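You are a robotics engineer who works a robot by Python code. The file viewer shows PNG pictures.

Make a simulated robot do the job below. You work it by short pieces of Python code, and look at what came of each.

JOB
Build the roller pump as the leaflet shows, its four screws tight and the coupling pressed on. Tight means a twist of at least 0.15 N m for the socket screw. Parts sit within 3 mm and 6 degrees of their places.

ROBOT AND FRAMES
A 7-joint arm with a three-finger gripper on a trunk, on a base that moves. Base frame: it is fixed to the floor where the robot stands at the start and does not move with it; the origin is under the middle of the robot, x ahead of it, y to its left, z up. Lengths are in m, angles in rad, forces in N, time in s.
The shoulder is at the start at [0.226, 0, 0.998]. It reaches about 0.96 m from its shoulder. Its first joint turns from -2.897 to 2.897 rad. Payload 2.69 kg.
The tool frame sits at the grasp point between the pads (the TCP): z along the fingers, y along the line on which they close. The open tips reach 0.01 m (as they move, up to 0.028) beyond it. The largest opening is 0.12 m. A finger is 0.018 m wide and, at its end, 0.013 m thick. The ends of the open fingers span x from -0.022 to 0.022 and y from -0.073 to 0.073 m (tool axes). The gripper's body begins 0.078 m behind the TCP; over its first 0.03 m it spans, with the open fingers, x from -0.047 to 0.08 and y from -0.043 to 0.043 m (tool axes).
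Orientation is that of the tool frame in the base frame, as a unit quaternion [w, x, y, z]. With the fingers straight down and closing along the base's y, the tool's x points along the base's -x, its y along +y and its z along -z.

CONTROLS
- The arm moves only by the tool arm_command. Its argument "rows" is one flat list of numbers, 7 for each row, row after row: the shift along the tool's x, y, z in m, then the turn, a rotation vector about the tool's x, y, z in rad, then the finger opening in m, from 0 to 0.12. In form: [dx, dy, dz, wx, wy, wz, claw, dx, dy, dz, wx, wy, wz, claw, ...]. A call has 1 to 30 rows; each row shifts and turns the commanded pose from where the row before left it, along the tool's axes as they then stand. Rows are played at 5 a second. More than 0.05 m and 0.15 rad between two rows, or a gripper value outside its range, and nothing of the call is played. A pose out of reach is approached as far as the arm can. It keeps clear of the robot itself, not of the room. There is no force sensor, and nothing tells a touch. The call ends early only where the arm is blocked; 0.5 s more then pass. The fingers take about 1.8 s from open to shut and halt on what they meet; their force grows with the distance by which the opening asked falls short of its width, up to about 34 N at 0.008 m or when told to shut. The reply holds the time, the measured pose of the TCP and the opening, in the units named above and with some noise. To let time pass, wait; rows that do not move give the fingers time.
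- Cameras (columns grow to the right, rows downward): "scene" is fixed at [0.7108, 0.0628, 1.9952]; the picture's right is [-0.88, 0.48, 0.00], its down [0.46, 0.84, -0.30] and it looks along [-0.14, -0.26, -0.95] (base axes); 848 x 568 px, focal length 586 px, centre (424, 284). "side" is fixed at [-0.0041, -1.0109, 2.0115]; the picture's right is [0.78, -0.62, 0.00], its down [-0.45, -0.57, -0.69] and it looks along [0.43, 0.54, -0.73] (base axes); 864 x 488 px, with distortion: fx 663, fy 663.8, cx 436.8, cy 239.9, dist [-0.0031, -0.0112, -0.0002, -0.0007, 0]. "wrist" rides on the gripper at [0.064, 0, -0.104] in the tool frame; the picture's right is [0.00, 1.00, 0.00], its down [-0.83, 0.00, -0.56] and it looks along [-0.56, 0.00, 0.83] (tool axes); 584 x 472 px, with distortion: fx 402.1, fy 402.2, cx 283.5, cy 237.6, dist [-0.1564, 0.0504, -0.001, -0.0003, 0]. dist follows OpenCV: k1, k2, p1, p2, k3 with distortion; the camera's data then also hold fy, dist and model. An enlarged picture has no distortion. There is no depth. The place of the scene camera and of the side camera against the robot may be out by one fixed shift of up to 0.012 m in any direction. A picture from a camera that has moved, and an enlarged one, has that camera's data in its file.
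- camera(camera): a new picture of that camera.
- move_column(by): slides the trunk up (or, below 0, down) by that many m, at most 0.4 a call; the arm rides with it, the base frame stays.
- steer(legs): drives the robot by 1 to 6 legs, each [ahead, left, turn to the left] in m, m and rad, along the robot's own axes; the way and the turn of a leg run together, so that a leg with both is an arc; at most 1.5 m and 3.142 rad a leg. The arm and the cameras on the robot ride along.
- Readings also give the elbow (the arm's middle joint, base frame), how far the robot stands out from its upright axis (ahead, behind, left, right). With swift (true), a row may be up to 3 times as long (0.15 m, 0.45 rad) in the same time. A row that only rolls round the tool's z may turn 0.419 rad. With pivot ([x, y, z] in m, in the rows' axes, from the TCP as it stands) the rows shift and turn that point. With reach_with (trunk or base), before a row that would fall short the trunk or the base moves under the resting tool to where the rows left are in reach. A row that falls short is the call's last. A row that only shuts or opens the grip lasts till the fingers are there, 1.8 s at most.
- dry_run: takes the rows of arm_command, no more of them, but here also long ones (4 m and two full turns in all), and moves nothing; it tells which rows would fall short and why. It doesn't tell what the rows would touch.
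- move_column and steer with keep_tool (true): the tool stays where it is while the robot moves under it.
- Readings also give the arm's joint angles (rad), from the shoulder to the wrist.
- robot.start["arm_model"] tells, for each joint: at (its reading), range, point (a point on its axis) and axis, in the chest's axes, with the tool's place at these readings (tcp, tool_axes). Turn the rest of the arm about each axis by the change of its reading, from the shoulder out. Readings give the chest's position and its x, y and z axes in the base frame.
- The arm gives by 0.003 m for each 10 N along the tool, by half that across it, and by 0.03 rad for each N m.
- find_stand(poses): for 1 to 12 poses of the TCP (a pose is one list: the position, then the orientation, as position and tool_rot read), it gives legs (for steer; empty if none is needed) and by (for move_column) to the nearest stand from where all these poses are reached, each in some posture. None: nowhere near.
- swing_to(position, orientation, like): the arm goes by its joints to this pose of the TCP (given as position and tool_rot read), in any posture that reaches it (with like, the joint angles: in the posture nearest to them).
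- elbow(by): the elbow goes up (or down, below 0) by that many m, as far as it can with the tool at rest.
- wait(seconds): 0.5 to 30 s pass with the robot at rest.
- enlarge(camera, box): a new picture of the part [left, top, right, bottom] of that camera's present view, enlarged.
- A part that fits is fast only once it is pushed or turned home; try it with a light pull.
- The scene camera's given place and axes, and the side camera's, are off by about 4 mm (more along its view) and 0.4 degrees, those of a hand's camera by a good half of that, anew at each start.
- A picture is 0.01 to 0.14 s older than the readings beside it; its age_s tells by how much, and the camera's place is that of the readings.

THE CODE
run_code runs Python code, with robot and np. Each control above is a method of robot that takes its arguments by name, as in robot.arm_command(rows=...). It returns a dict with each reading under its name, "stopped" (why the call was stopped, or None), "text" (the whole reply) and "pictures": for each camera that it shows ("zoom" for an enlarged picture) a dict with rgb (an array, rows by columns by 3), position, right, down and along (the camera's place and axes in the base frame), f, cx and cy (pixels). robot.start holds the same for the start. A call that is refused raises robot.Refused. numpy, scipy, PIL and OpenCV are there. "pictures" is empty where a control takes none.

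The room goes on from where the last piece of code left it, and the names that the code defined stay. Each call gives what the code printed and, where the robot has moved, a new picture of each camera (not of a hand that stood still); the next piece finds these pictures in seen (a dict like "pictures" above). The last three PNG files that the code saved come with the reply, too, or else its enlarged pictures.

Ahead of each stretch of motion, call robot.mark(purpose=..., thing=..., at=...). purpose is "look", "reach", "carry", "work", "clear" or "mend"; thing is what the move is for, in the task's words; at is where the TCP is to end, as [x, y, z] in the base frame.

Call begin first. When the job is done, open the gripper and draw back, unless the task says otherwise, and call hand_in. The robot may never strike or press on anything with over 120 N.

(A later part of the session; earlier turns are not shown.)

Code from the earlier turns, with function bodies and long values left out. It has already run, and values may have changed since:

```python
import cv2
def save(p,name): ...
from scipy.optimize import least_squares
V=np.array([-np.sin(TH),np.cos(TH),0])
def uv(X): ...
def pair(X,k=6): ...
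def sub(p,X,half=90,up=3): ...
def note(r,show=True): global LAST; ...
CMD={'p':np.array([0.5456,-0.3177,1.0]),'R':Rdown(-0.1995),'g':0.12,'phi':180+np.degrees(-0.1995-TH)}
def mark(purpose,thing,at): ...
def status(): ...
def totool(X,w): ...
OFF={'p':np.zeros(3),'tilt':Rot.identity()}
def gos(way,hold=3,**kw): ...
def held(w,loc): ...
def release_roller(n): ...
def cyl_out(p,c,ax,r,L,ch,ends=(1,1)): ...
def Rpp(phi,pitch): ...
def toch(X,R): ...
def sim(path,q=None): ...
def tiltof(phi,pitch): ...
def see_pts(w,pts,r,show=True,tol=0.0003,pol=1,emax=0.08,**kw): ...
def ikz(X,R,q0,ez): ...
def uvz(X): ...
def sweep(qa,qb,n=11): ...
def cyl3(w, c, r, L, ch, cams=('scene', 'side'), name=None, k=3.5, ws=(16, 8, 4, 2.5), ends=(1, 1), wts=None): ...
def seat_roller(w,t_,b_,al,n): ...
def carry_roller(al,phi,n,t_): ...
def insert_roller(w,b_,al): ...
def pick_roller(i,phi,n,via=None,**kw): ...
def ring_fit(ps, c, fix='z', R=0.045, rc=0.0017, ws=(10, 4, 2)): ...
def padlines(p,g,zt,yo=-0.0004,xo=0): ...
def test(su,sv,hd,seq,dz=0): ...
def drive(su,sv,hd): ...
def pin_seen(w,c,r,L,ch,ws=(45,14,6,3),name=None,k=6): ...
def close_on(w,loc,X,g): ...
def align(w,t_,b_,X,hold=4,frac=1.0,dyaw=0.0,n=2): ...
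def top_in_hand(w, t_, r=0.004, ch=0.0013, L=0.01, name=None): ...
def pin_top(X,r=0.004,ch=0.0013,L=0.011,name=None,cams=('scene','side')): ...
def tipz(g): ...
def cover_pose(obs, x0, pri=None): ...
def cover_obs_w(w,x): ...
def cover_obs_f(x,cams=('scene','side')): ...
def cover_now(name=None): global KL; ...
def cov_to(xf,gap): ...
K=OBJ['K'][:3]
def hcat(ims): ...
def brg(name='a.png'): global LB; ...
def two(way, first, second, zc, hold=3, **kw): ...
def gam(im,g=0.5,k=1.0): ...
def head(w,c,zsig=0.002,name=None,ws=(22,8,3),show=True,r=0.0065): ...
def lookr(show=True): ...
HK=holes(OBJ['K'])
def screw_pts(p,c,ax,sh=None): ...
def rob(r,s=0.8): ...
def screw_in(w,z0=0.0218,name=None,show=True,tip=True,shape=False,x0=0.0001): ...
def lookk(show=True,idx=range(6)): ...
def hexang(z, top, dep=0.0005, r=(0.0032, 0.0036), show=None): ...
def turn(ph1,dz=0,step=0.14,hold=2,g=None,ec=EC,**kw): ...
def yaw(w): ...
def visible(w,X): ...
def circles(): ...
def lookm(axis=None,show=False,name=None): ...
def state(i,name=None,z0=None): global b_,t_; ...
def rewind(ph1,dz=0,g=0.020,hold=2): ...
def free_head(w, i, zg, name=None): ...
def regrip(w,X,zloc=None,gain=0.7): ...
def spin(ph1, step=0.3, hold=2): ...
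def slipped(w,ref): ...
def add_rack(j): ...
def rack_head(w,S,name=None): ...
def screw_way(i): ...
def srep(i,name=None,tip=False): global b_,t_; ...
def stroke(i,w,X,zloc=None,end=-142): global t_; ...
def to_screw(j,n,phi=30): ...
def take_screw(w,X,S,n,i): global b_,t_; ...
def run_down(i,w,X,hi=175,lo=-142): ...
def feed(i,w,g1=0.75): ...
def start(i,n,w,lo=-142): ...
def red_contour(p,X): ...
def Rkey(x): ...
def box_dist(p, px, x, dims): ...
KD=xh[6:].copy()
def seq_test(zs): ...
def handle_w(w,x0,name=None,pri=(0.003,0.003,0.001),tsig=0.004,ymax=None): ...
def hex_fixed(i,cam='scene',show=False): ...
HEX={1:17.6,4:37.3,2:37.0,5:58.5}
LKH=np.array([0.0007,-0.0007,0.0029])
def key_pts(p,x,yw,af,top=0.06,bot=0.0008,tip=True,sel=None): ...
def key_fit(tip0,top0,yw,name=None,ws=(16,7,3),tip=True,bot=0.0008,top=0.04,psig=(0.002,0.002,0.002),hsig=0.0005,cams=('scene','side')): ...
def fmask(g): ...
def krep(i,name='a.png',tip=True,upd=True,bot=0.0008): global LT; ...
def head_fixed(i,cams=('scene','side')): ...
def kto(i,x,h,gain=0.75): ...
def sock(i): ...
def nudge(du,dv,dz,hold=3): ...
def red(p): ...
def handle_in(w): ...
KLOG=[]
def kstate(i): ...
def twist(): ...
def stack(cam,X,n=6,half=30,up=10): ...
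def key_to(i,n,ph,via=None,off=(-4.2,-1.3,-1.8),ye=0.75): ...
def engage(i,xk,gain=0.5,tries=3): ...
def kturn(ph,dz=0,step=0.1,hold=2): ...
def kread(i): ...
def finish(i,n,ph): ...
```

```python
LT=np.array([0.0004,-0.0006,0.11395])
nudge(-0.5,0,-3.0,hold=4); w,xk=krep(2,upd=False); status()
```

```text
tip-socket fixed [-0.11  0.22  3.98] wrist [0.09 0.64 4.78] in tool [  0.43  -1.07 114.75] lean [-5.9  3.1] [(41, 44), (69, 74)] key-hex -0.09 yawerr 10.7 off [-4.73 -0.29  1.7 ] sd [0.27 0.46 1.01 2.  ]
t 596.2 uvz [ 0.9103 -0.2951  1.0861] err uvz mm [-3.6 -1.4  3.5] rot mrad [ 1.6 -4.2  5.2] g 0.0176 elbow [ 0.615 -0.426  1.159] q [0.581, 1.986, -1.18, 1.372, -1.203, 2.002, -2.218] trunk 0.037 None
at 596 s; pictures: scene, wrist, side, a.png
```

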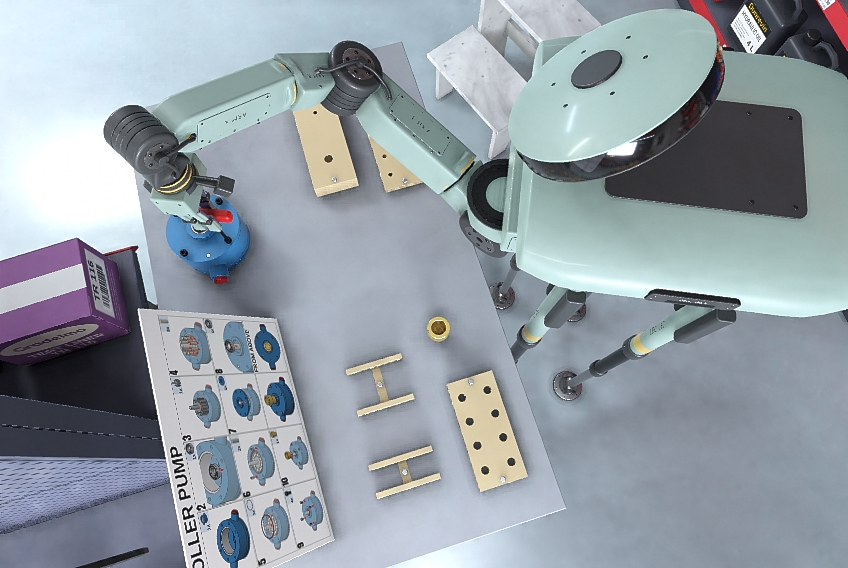

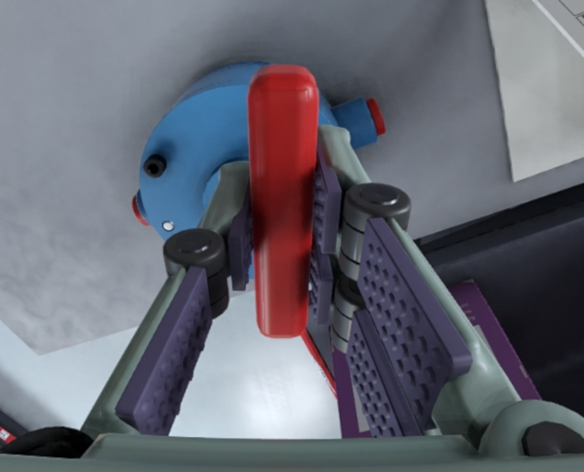

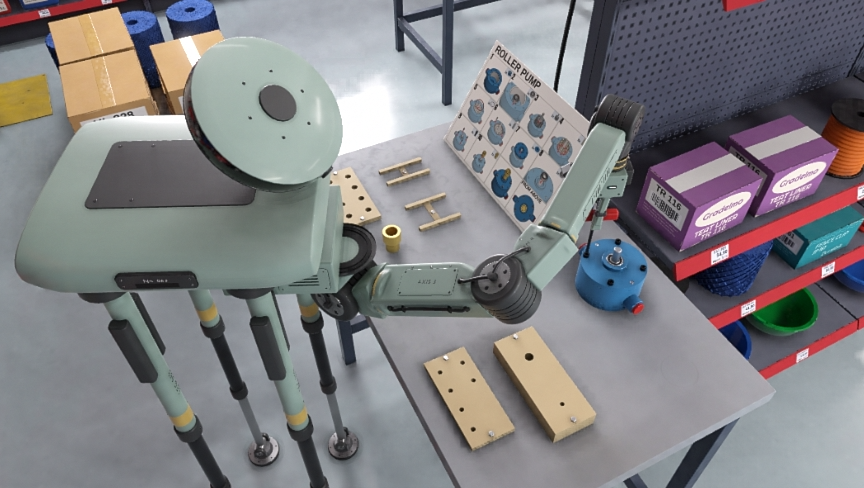

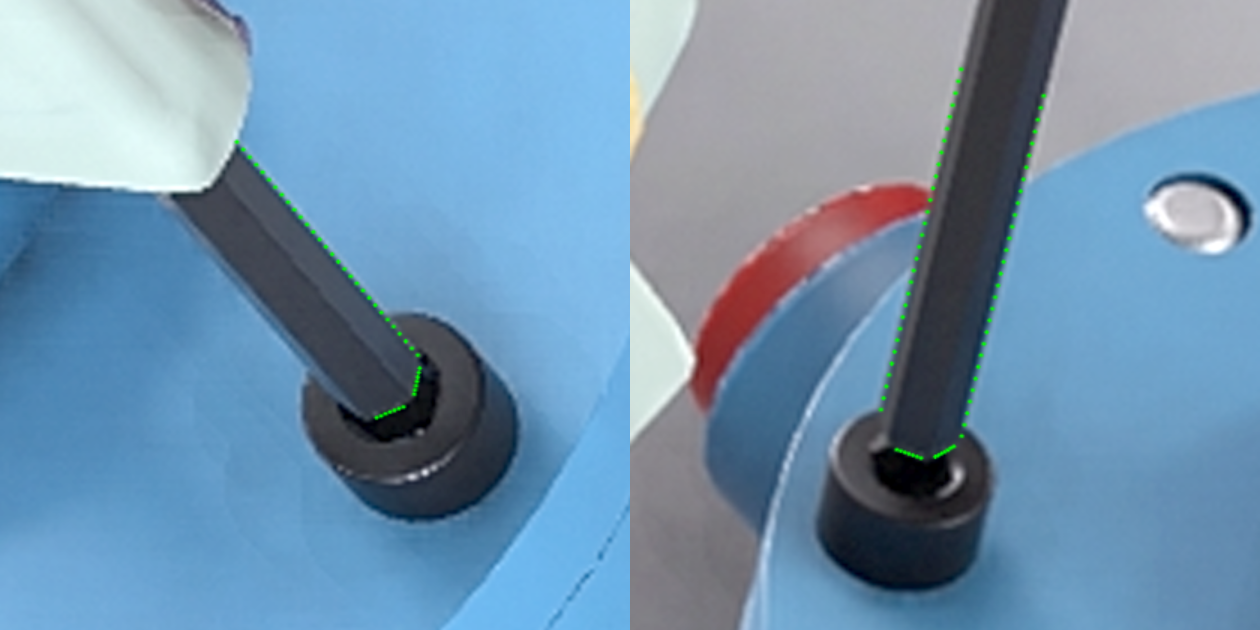

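```python
def finger_shift(a,b,X,half=45):
    # vertical travel of a hand point between two fixed-camera pictures
    pa,pb=sub(a,X,half,4),sub(b,X,half,4); A,B=[cv2.cvtColor(p['rgb'],cv2.COLOR_RGB2GRAY).astype(np.float32) for p in (pa,pb)]; return A,B
def handle_fixed(w):
    x0=np.r_[held(w,LKH),np.radians(yaw(w)),0,0]; ps=pair(x0[:3]); Cs=[]
    for p in ps:
        m=(cv2.resize(cv2.GaussianBlur(red(p),(0,0),0.7),None,fx=3,fy=3,interpolation=cv2.INTER_CUBIC)>55).astype(np.uint8); cs,_=cv2.findContours(m,cv2.RETR_EXTERNAL,cv2.CHAIN_APPROX_NONE)
        c=(np.concatenate([k[::6,0] for k in cs if len(k)>60])+0.5)/3-0.5 if any(len(k)>60 for k in cs) else np.zeros((0,2)); Cs.append(c[np.abs(box_dist(p,c,x0,KD))<0.003] if len(c) else c)
    x=x0
    for sc in (4.0,1.5): x=least_squares(lambda x:np.r_[np.concatenate([rob(box_dist(p,c,x,KD)/0.00015,sc)*0.5 for p,c in zip(ps,Cs) if len(c)]),(x[:3]-x0[:3])/0.003,(x[4:6]-x0[4:6])/0.004],x,x_scale=1e-3).x
    return x
h0=handle_fixed(w); z0=xk[2]-sock(2)[2]
w=gos([CMD['p']-[0,0,z0+0.0036]],hold=2,vmax=0.0018); h1=handle_fixed(w); print('tip depth by the handle',round(1000*(z0+h1[2]-h0[2]),2))
w,xk=krep(2,tip=False,bot=0.008); status(); print(twist())
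```

```text
cam-cmd uvz mm [-4.78 -1.08  1.61] rot mrad [ 0.4 -6.3 10.3] pt uvz [ 0.9091 -0.2948  1.0767]
tip depth by the handle -3.54
tip-socket fixed [-0.    0.16 -2.43] wrist [ 0.17  0.67 -2.43] in tool [  0.36  -1.14 113.95] lean [-6.3  3.1] [(27, 30), (59, 60)] key-hex -0.11 yawerr 10.4 off [-4.61 -0.32  2.06] sd [0.26 0.43 0.95 2.  ]
t 598.1 uvz [ 0.9096 -0.2945  1.0783] err uvz mm [-4.3 -0.7  3.3] rot mrad [ 1.6 -4.2  5.2] g 0.0176 elbow [ 0.613 -0.427  1.153] q [0.586, 1.974, -1.183, 1.391, -1.208, 1.991, -2.211] trunk 0.037 None
[13.25 82.09 20.94 72.67]
at 598 s; pictures: scene, wrist, side, a.png
```

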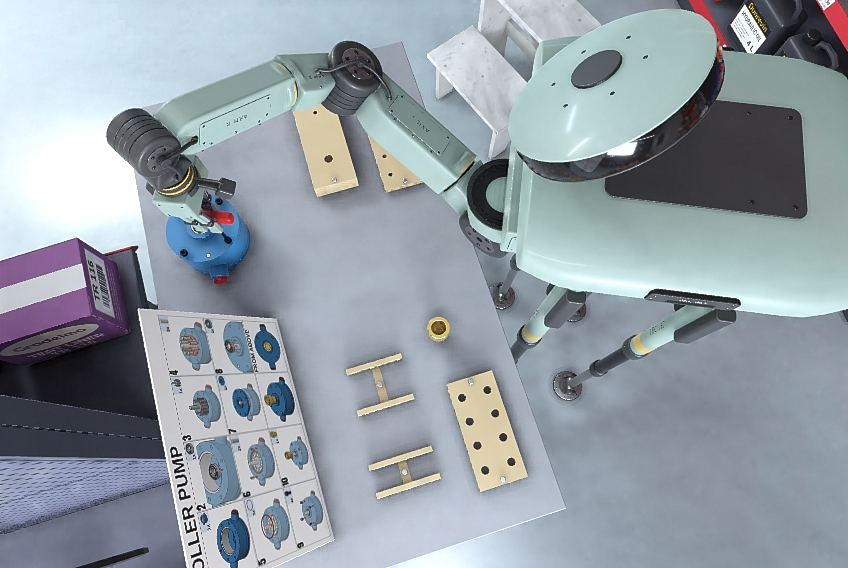

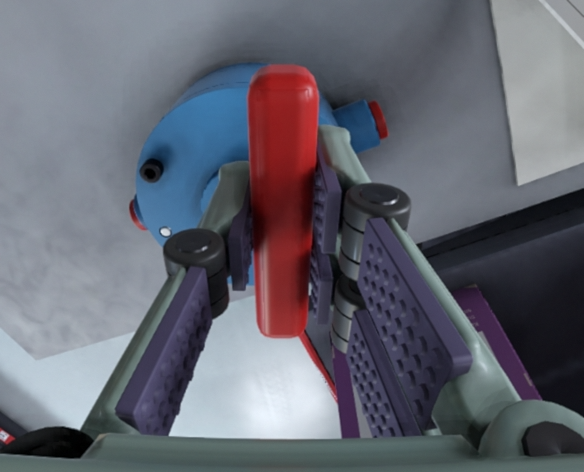

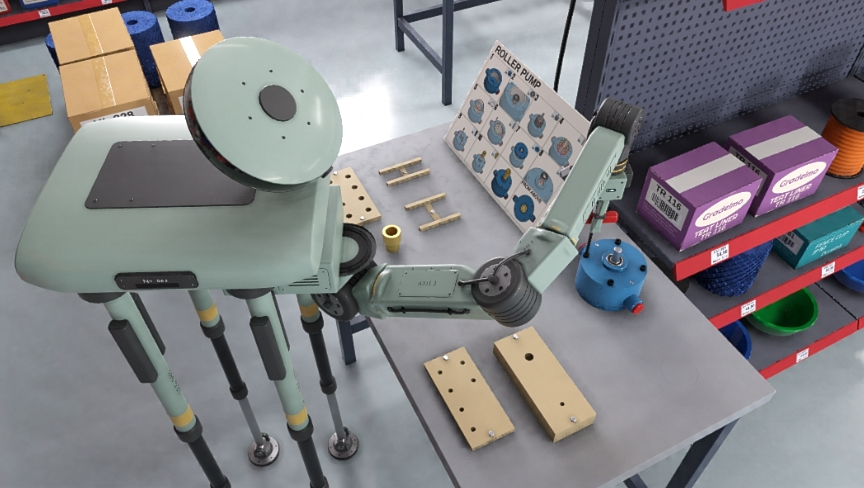

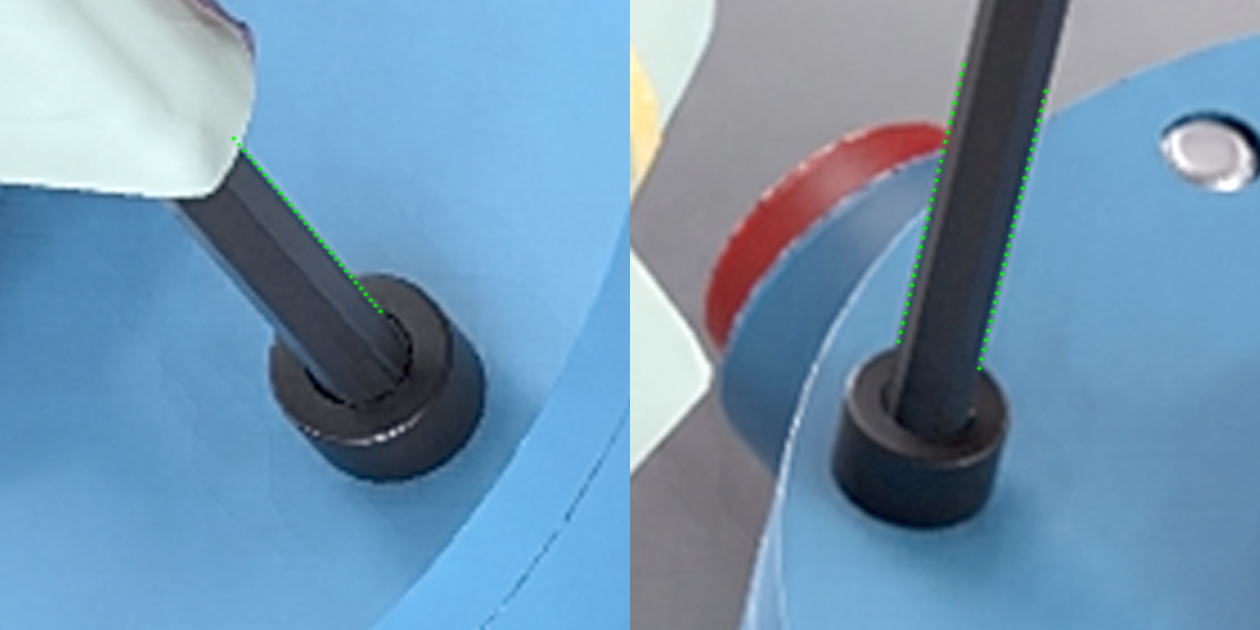

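```python
mark('work','screw 3',CMD['p']+OFF['p']-[0,0,0.002])
kturn(CMD['phi']-6,dz=-0.0012,step=0.06,hold=0); kturn(25,dz=-0.0006,step=0.14); w=kread(2)
kturn(-70,step=0.12); w=kread(2)
if KLOG[-1][3]<34 and LAST['grip_width']<0.0186: finish(2,3,-97)
status()
```

```text
phi 25 yawerr reg 13.7 raw 11.7 handle-hand deg -0.16 key yaw 25.6 in hand [-0.92 -0.53  4.75] tip [-0.36 -0.18 -5.2 ] offz 1.09 g 0.0176 j7 0.019 sd 0.3
     twist [13.24 82.05 20.85 72.42]
phi -70 yawerr reg 20.3 raw 18.2 handle-hand deg 0.08 key yaw -68.8 in hand [-0.59 -0.67  7.5 ] tip [-0.04  0.36 -5.15] offz 1.15 g 0.0176 j7 1.672 sd 0.6
     twist [12.72 80.48 15.3  72.02]
phi -97 yawerr reg 23.1 raw 20.6 handle-hand deg 0.29 key yaw -95.4 in hand [-1.48 -0.71  6.97] tip [ 0.1   0.27 -4.76] offz 1.54 g 0.0178 j7 2.135 sd 0.7
     twist [12.14 79.73 21.75 79.38]
phi -93 yawerr reg 8.1 raw 6.5 handle-hand deg 0.03 key yaw -92.5 in hand [-1.22 -0.66  6.89] tip [-0.07  0.25 -4.3 ] offz 2.0 g 0.0176 j7 2.086 sd 0.7
     twist [12.89 80.55 21.42 73.08]
cam-cmd uvz mm [-6.08 -0.42  2.72] rot mrad [ 2.6 -0.3 15.5] pt uvz [ 0.9078 -0.2942  1.092 ]
phi -93 yawerr reg 17.2 raw 15.5 handle-hand deg -0.02 key yaw -92.0 in hand [-1.41 -0.66  7.01] tip [-0.47  0.54 11.92] offz 2.22 g 0.0176 j7 2.061 sd 0.7
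     twist [13.   80.58 21.26 73.96]
spring-back mrad 14.1 5.0 hex expected 32.8 seen (np.float64(33.9), np.float64(0.56)) (np.float64(29.6), np.float64(0.53))
2 [0.01 0.06 7.78] 117
t 610.3 uvz [ 0.9095 -0.2947  1.0933] err uvz mm [-4.4 -1.   4.1] rot mrad [1.3 1.5 9.3] g 0.0176 elbow [ 0.593 -0.414  1.197] q [0.618, 2.124, -1.323, 1.349, -1.056, 1.895, 2.061] trunk 0.037 None
at 610 s; pictures: scene, wrist, side, a.png
```

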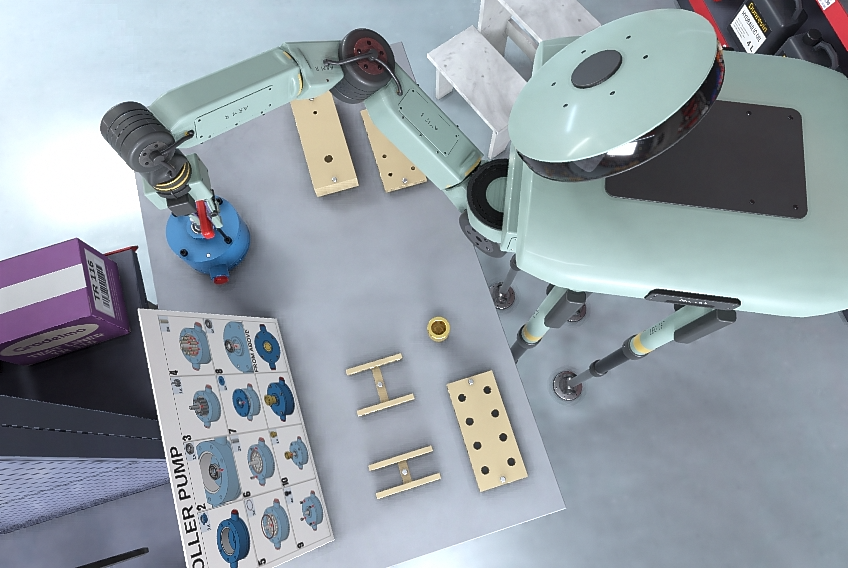

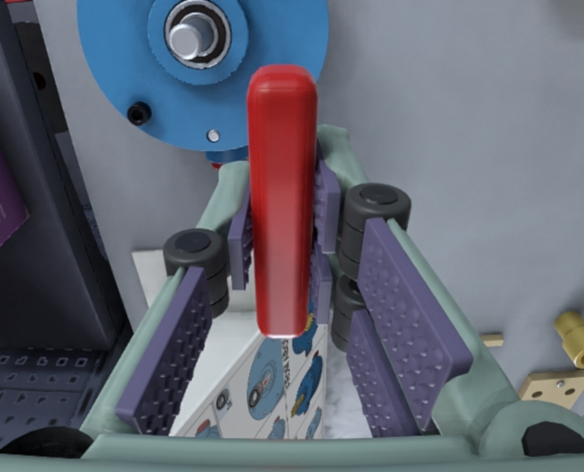

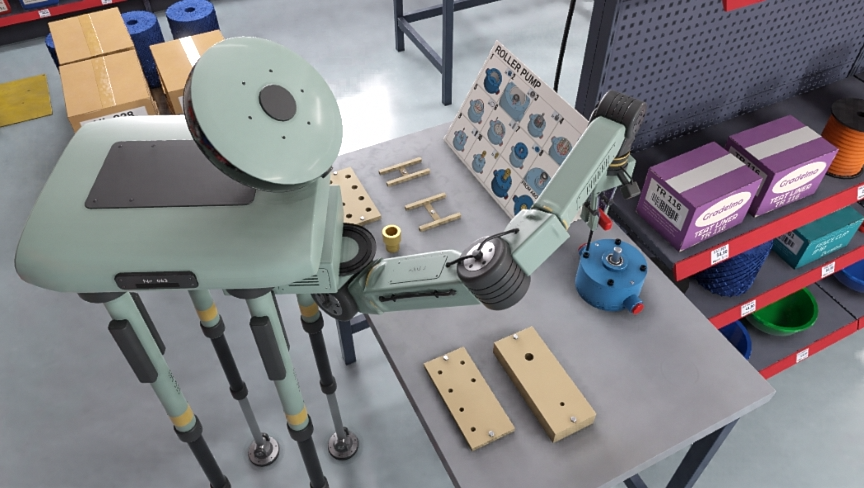

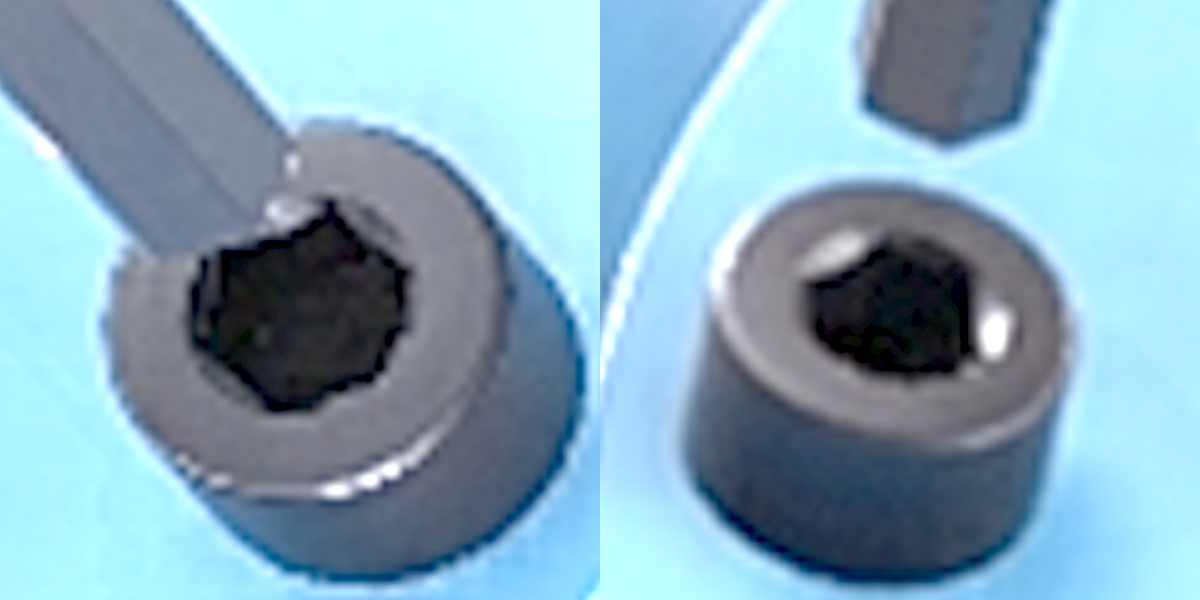

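```python
key_to(5,4,HEX[5]+60,via=K+(HK[1]-K)*0.72-0.004*V,off=(-4.6,-0.8,2.2),ye=0.75)
w,xk=krep(5,upd=False); status()
```

```text
least way from the shaft 0.034 29
cam-cmd uvz mm [-3.81 -0.68  2.99] rot mrad [-1.  -5.6 12.2] pt uvz [ 0.9956 -0.3798  1.0847]
tip-socket fixed [1.04 0.19 3.98] wrist [ 1.51 -0.21  3.86] in tool [  0.97  -0.83 113.83] lean [-1.3 -1.7] [(74, 81), (38, 44)] key-hex -0.03 yawerr 12.5 off [-3.69 -1.08  1.57] sd [0.18 0.21 0.13 0.71]
t 617.2 uvz [ 0.9948 -0.3801  1.0852] err uvz mm [-4.6 -0.9  3.5] rot mrad [ 1.9 -5.3  8.4] g 0.0176 elbow [ 0.672 -0.367  1.157] q [0.333, 2.016, -1.388, 0.752, -1.375, 2.007, -1.998] trunk 0.037 None
at 617 s; pictures: scene, wrist, side, a.png
```

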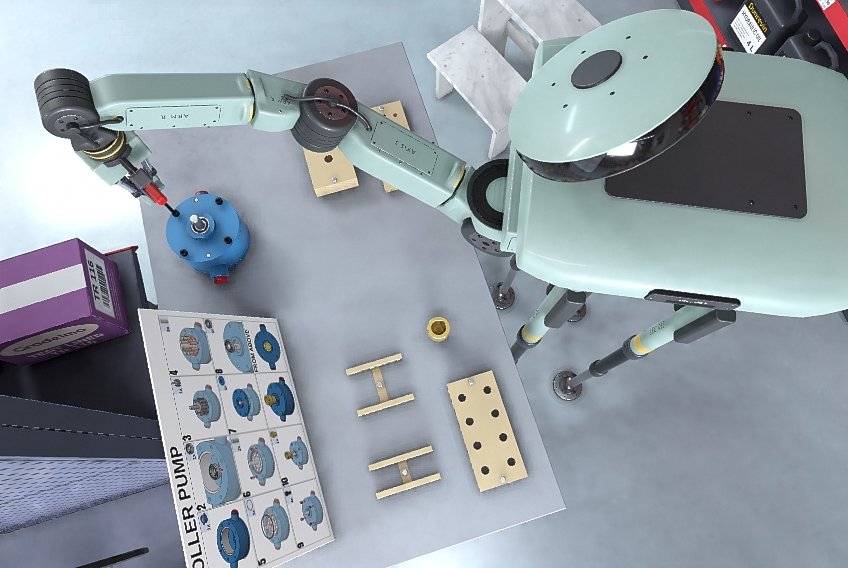

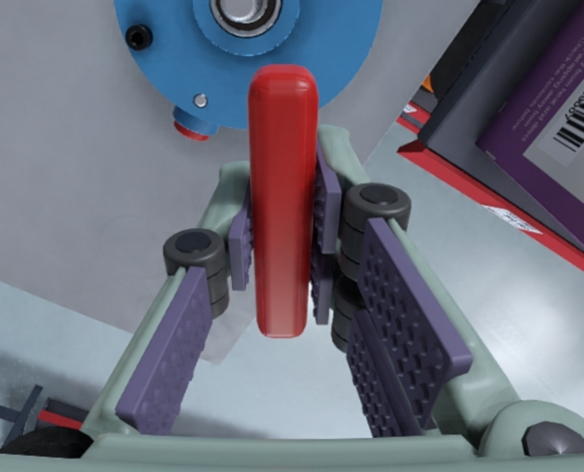

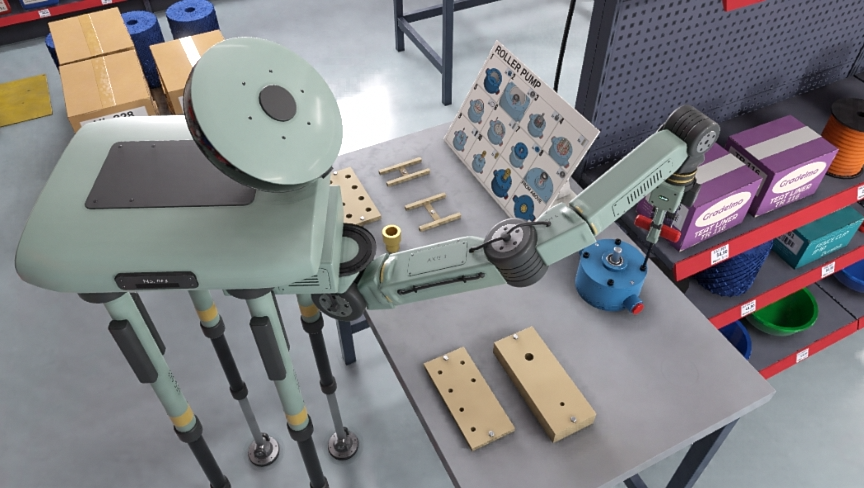

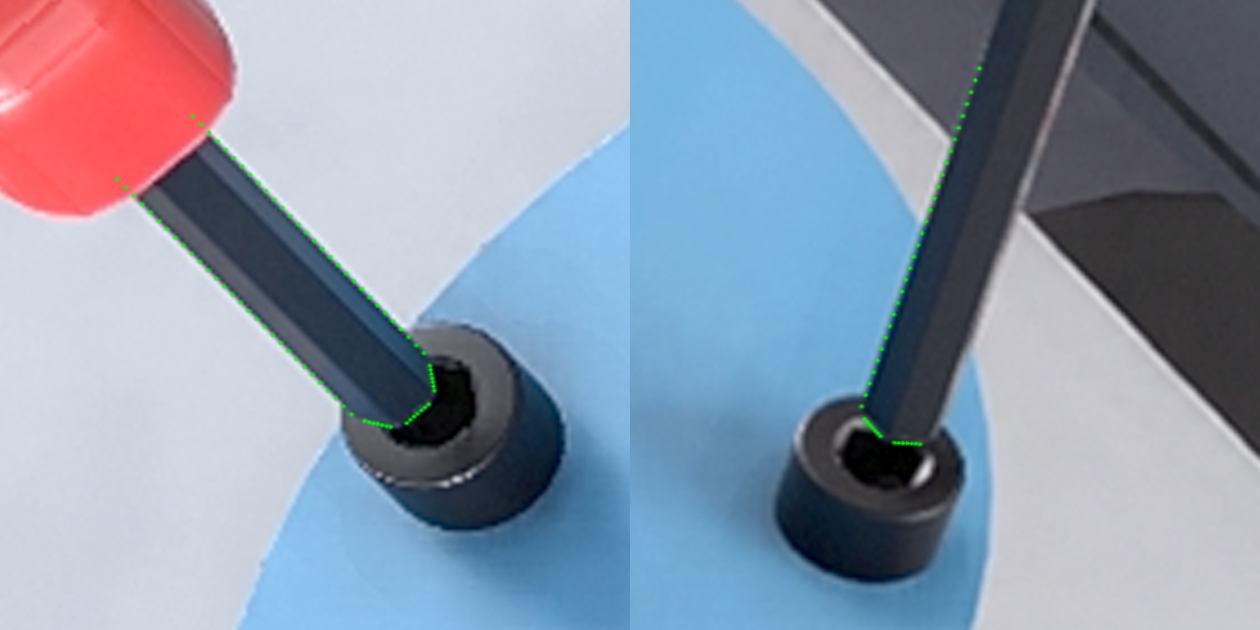

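```python
LT=totool(xk[:3],w)
def engage(i,xk,gain=0.7,tries=3,tol=0.5):
    t=kto(i,xk,0.0015,gain); gos([t],hold=3,vmax=0.002); w,xk=krep(i,tip=False)
    for k in range(tries):
        d=1000*uv(xk[:3]-sock(i))
        if np.linalg.norm(d)<tol: break
        if k==tries-1: print('not centred'); return w,xk,False
        nudge(*(-0.5*d),-0.3); w,xk=krep(i,tip=False)
    h=held(w,LT)[2]-sock(i)[2]; gos([CMD['p']-[0,0,h+0.0036]],hold=2,vmax=0.0016); w,xk=krep(i,tip=False,bot=0.007)
    return w,xk,held(w,LT)[2]-sock(i)[2]<-0.0028
w,xk,ok=engage(5,xk); print(ok); status(); print(twist())
```

```text
cam-cmd uvz mm [-3.16 -0.74  0.3 ] rot mrad [ 0.6 -6.5 11.6] pt uvz [ 0.9956 -0.38    1.0796]
tip-socket fixed [ 0.34 -0.36  1.45] wrist [ 0.45 -0.41  1.45] in tool [  1.07  -0.9  113.83] lean [-1.1 -3.2] [(55, 60), (28, 30)] key-hex -0.06 yawerr 12.0 off [-3.58 -1.68  1.51] sd [0.18 0.2  0.13 0.71]
cam-cmd uvz mm [-4.61 -1.17  2.49] rot mrad [ 1.1 -2.5 13.2] pt uvz [ 0.9941 -0.3804  1.0767]
tip-socket fixed [ 0.09 -0.1  -3.41] wrist [ 0.15 -0.14 -3.41] in tool [  1.03  -0.86 113.83] lean [ 0.  -3.6] [(55, 60), (27, 30)] key-hex -0.07 yawerr 11.9 off [-3.61 -1.53  1.7 ] sd [0.16 0.19 0.12 0.68]
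True
t 619.8 uvz [ 0.9954 -0.3786  1.0772] err uvz mm [-3.4  0.7  3. ] rot mrad [ 4.6 -4.4  8.4] g 0.0176 elbow [ 0.669 -0.371  1.157] q [0.351, 2.004, -1.382, 0.787, -1.37, 1.997, -1.983] trunk 0.037 None
[13.68 82.   21.8  71.89]
at 620 s; pictures: scene, wrist, side, a.png
```

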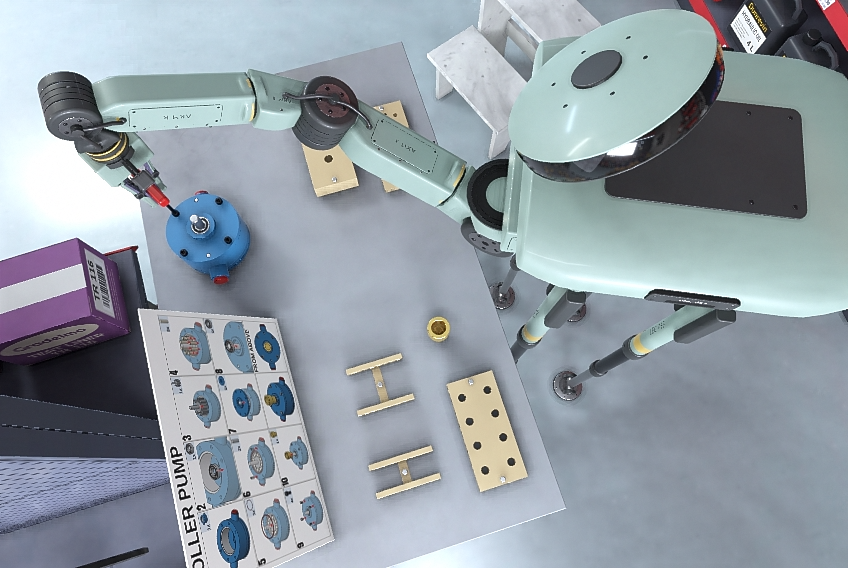

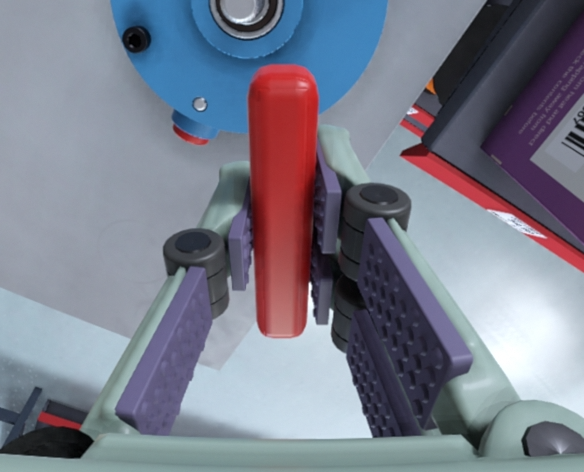

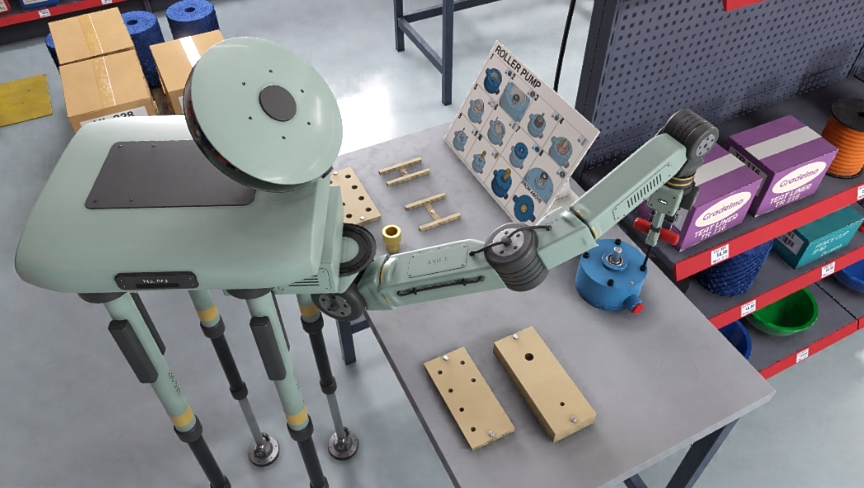

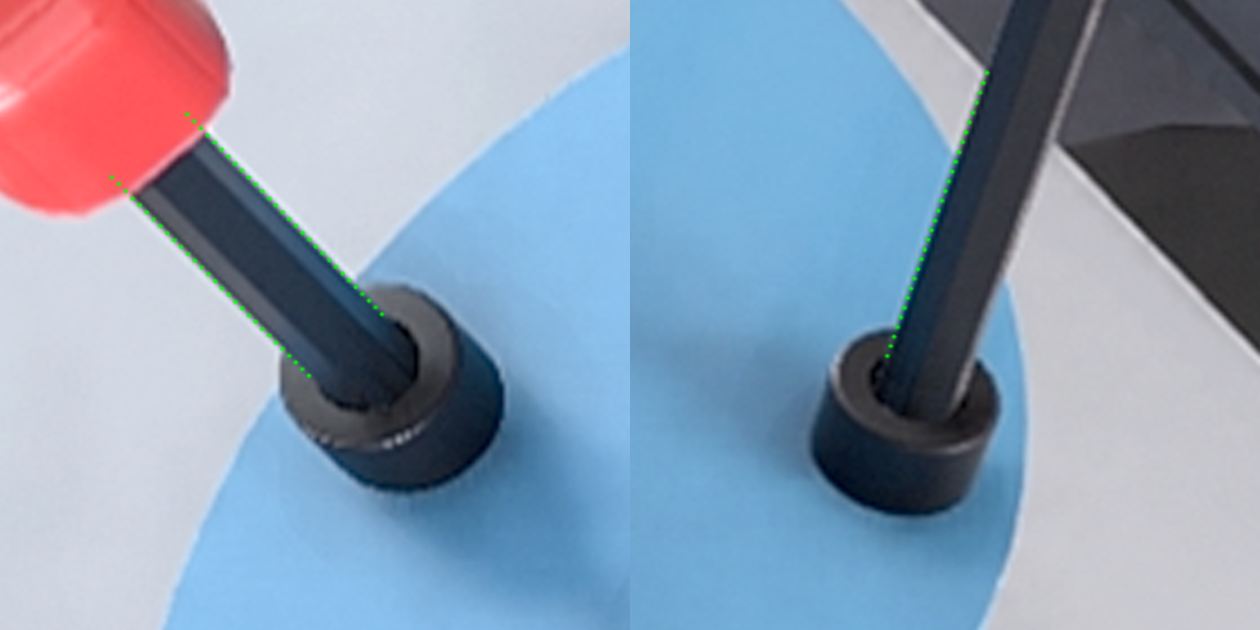

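```python
mark('work','screw 4',CMD['p']+OFF['p']-[0,0,0.002])
kturn(CMD['phi']-6,dz=-0.0013,step=0.06,hold=0); kturn(25,dz=-0.0005,step=0.14); w=kread(5)
kturn(-70,step=0.12); w=kread(5)
if KLOG[-1][3]<34 and LAST['grip_width']<0.0186: kturn(-97); w=kread(5)
status(); save(hcat([gam(stack(c,sock(5),2),0.55,2.2) for c in ('scene','side')]),'a.png')
```

```text
phi 25 yawerr reg 14.6 raw 12.0 handle-hand deg -0.13 key yaw 25.7 in hand [-0.89 -0.49  4.75] tip [ 0.43  0.08 -4.35] offz 2.56 g 0.0176 j7 -0.367 sd 0.7
     twist [13.27 82.09 20.96 72.51]
phi -70 yawerr reg 12.1 raw 11.7 handle-hand deg 0.04 key yaw -69.3 in hand [-1.57 -0.71  7.13] tip [ 0.49  0.09 -5.01] offz 1.9 g 0.0176 j7 1.267 sd 1.0
     twist [12.58 80.72 21.24 72.03]
phi -97 yawerr reg 14.7 raw 15.0 handle-hand deg 0.4 key yaw -95.8 in hand [-0.58 -0.78  7.4 ] tip [ 0.48 -0.04 -4.82] offz 2.09 g 0.0181 j7 1.728 sd 1.2
     twist [11.91 80.19 21.73 72.64]
t 628.1 uvz [ 0.9951 -0.3785  1.0768] err uvz mm [-3.6  0.8  4.4] rot mrad [ 1.4  1.5 11.9] g 0.0181 elbow [ 0.656 -0.364  1.182] q [0.358, 2.11, -1.639, 0.787, -1.127, 1.897, 1.728] trunk 0.037 None
at 628 s; pictures: scene, wrist, side, a.png
```

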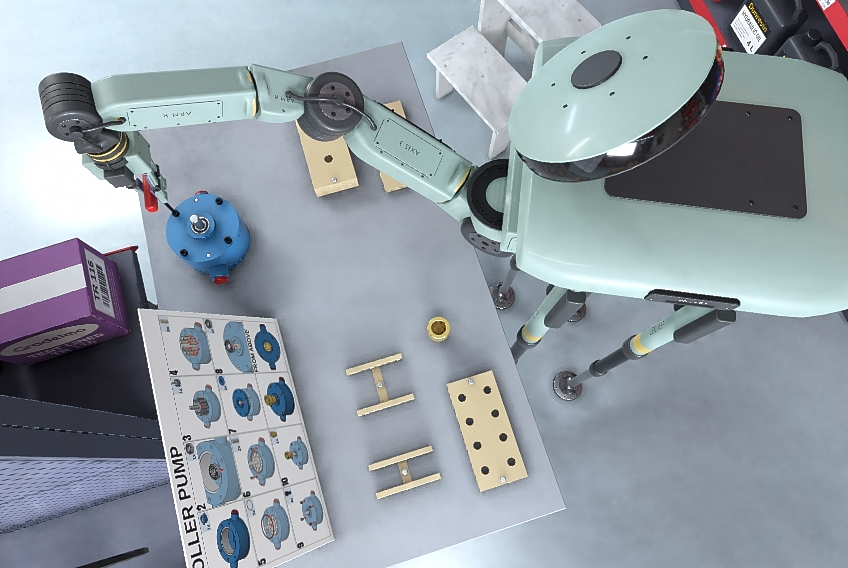

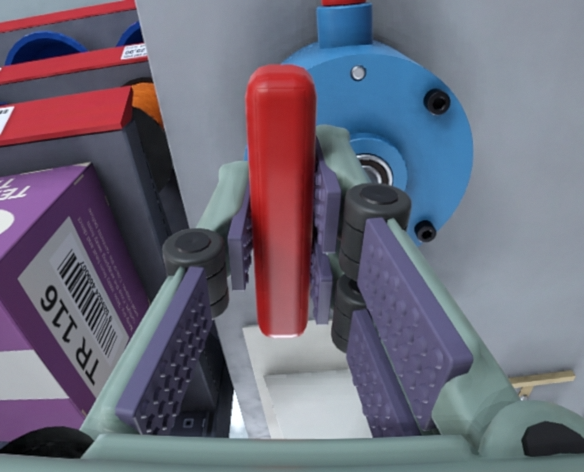

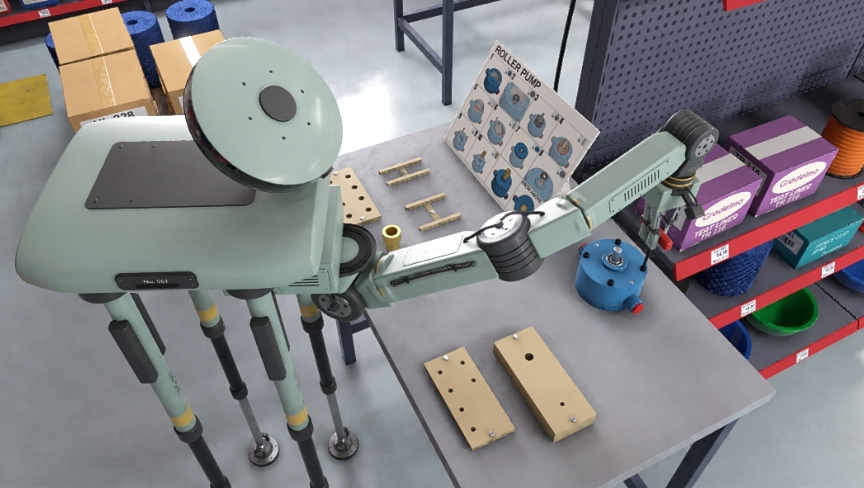

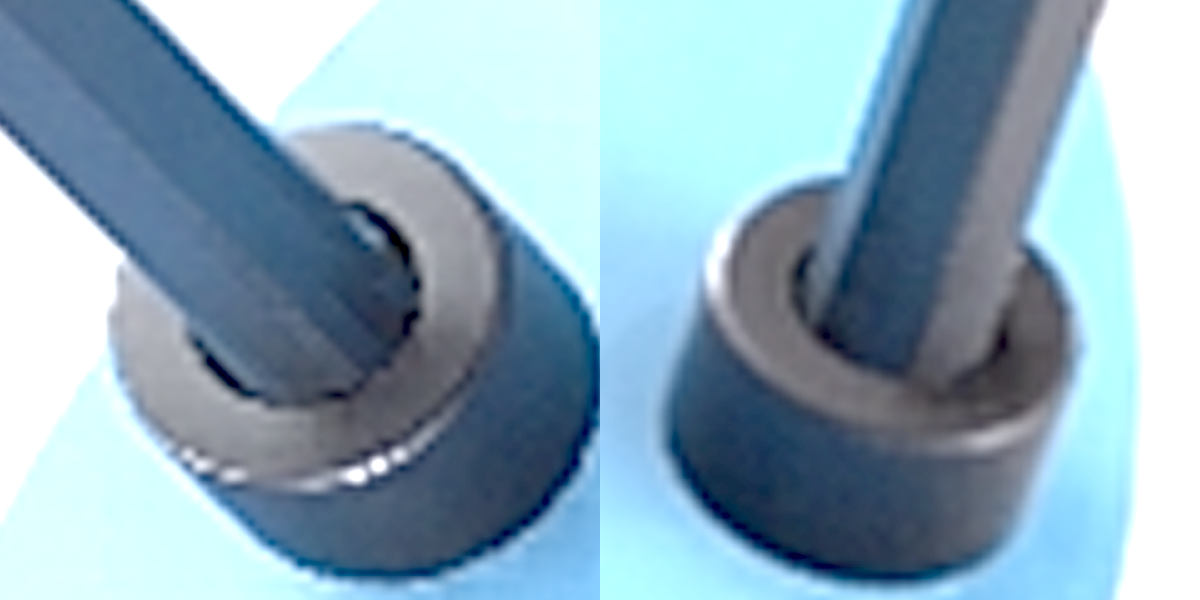

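```python
for k in range(4):
    kturn(CMD['phi']-8); w=kread(5)
    if KLOG[-1][3]>27 or KLOG[-1][4]>1.1 or LAST['grip_width']>0.0188: break
status(); save(hcat([gam(stack(c,sock(5),2),0.55,2.2) for c in ('scene','side')]),'a.png')
```

```text
phi -105 yawerr reg 17.7 raw 17.5 handle-hand deg 0.52 key yaw -103.5 in hand [-1.4  -0.74  7.35] tip [ 0.38 -0.02 -4.9 ] offz 2.01 g 0.0181 j7 1.864 sd 1.0
     twist [11.67 79.95 21.89 73.38]
phi -113 yawerr reg 22.0 raw 21.8 handle-hand deg 0.56 key yaw -111.2 in hand [-1.62 -0.8   7.69] tip [ 0.4  -0.09 -4.65] offz 2.27 g 0.0181 j7 1.997 sd 0.9
     twist [11.4  79.63 21.78 73.6 ]
phi -121 yawerr reg 18.9 raw 19.6 handle-hand deg 0.73 key yaw -119.2 in hand [-2.08 -0.87  8.51] tip [ 0.48  0.06 -4.95] offz 1.96 g 0.0181 j7 2.138 sd 0.9
     twist [11.05 79.3  21.97 73.84]
phi -129 yawerr reg 22.6 raw 21.1 handle-hand deg 0.84 key yaw -126.9 in hand [-2.22 -0.84  8.72] tip [ 0.45  0.06 -4.95] offz 1.97 g 0.0181 j7 2.272 sd 0.8
     twist [10.59 78.81 22.15 74.33]
t 631.7 uvz [ 0.995  -0.3783  1.0768] err uvz mm [-3.7  1.   4.4] rot mrad [ 2.7 -0.7 17.4] g 0.0181 elbow [ 0.653 -0.359  1.188] q [0.358, 2.129, -1.684, 0.791, -1.082, 1.88, 2.272] trunk 0.037 None
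at 632 s; pictures: scene, wrist, side, a.png
```

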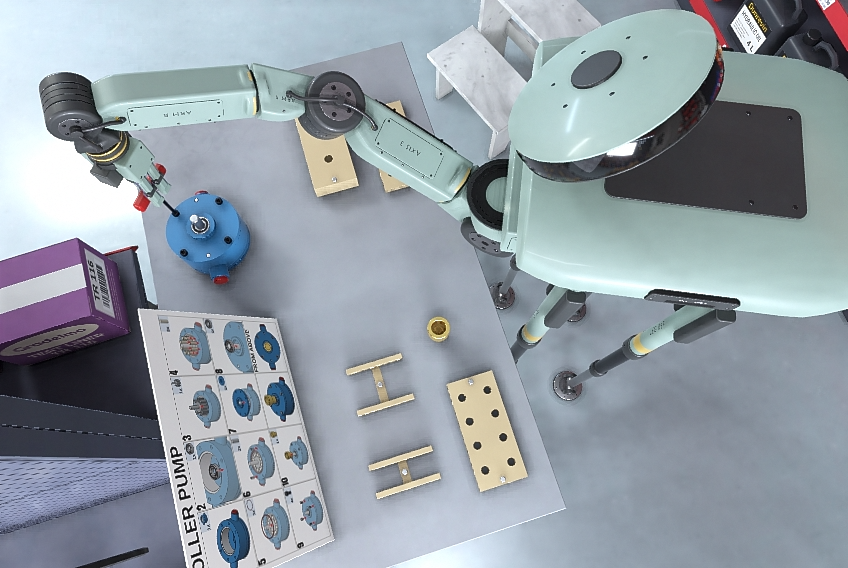

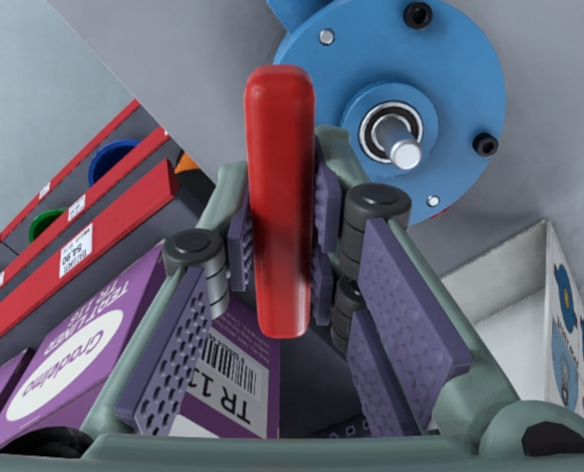

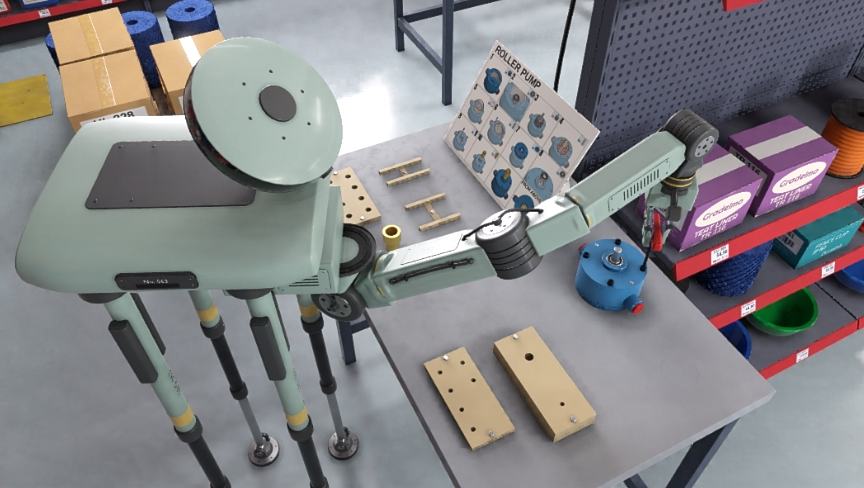

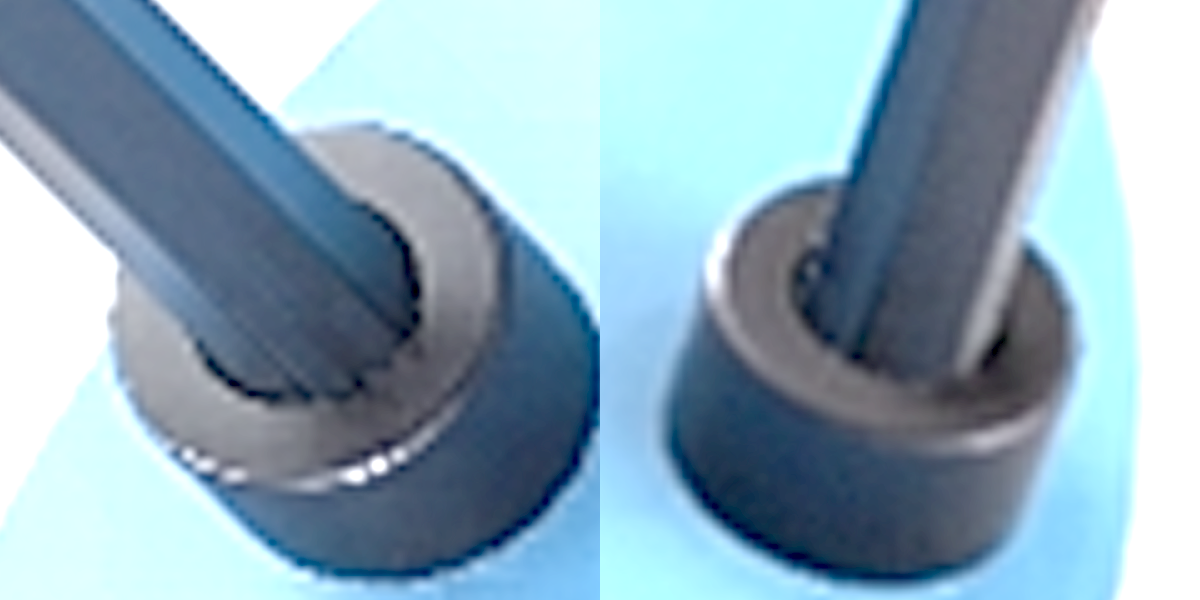

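```python
a_=KLOG[-1]
kturn(CMD['phi']+4.5); kread(5); b2=KLOG[-1]
mark('clear','screw 4',CMD['p']+[0,0,0.016]); gos([CMD['p']+[0,0,0.016]],hold=2,vmax=0.004); w=kread(5); c_=KLOG[-1]
print('spring-back mrad',round(a_[3]-b2[3],1),round(a_[3]-c_[3],1),'hex expected',round((a_[1]+a_[2]*0.0573+a_[4]+8.2)%60,1),'seen',hex_fixed(5),hex_fixed(5,'side'))
for i in (1,2,4,5): head_fixed(i); print('   hex',hex_fixed(i))
w,xk=krep(5,upd=True)
save(hcat([gam(sub(p,K+[0,0,0.01],240,1.5)['rgb'],0.7,1.2) for p in pair(K)]),'b.png')
```

```text
phi -124.5 yawerr reg 0.7 raw 1.8 handle-hand deg -0.02 key yaw -124.5 in hand [-2.16 -0.8   8.36] tip [ 0.57  0.13 -5.06] offz 1.85 g 0.0177 j7 2.215 sd 0.8
     twist [12.78 81.06 20.99 73.06]
cam-cmd uvz mm [-3.41 -0.55  2.76] rot mrad [ 6.2 -1.2  8.6] pt uvz [ 0.9953 -0.3798  1.0912]
phi -124.5 yawerr reg 9.3 raw 8.6 handle-hand deg -0.13 key yaw -124.1 in hand [-2.15 -0.82  8.71] tip [ 0.98 -0.32 10.91] offz 1.82 g 0.0177 j7 2.173 sd 0.9
     twist [12.9  81.16 20.91 73.06]
spring-back mrad 19.3 12.5 hex expected 1.3 seen (np.float64(3.7), np.float64(0.54)) (np.float64(6.0), np.float64(0.54))
1 [-0.08  0.07  7.82] 136
   hex (np.float64(29.2), np.float64(0.57))
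2 [0.04 0.11 7.64] 124
   hex (np.float64(36.4), np.float64(0.57))
4 [-0.03  0.06  7.65] 142
   hex (np.float64(34.0), np.float64(0.6))
5 [-0.1  -0.03  7.91] 129
   hex (np.float64(3.9), np.float64(0.55))
tip-socket fixed [ 0.29 -0.45 11.38] wrist [ 0.98 -0.3  10.89] in tool [  1.47  -0.33 113.34] lean [ 4.9 -2.4] [(81, 81), (44, 44)] key-hex -2.56 yawerr 9.4 off [-3.76 -0.32  1.8 ] sd [0.22 0.16 0.24 0.85]
at 634 s; pictures: scene, wrist, side, a.png, b.png
```

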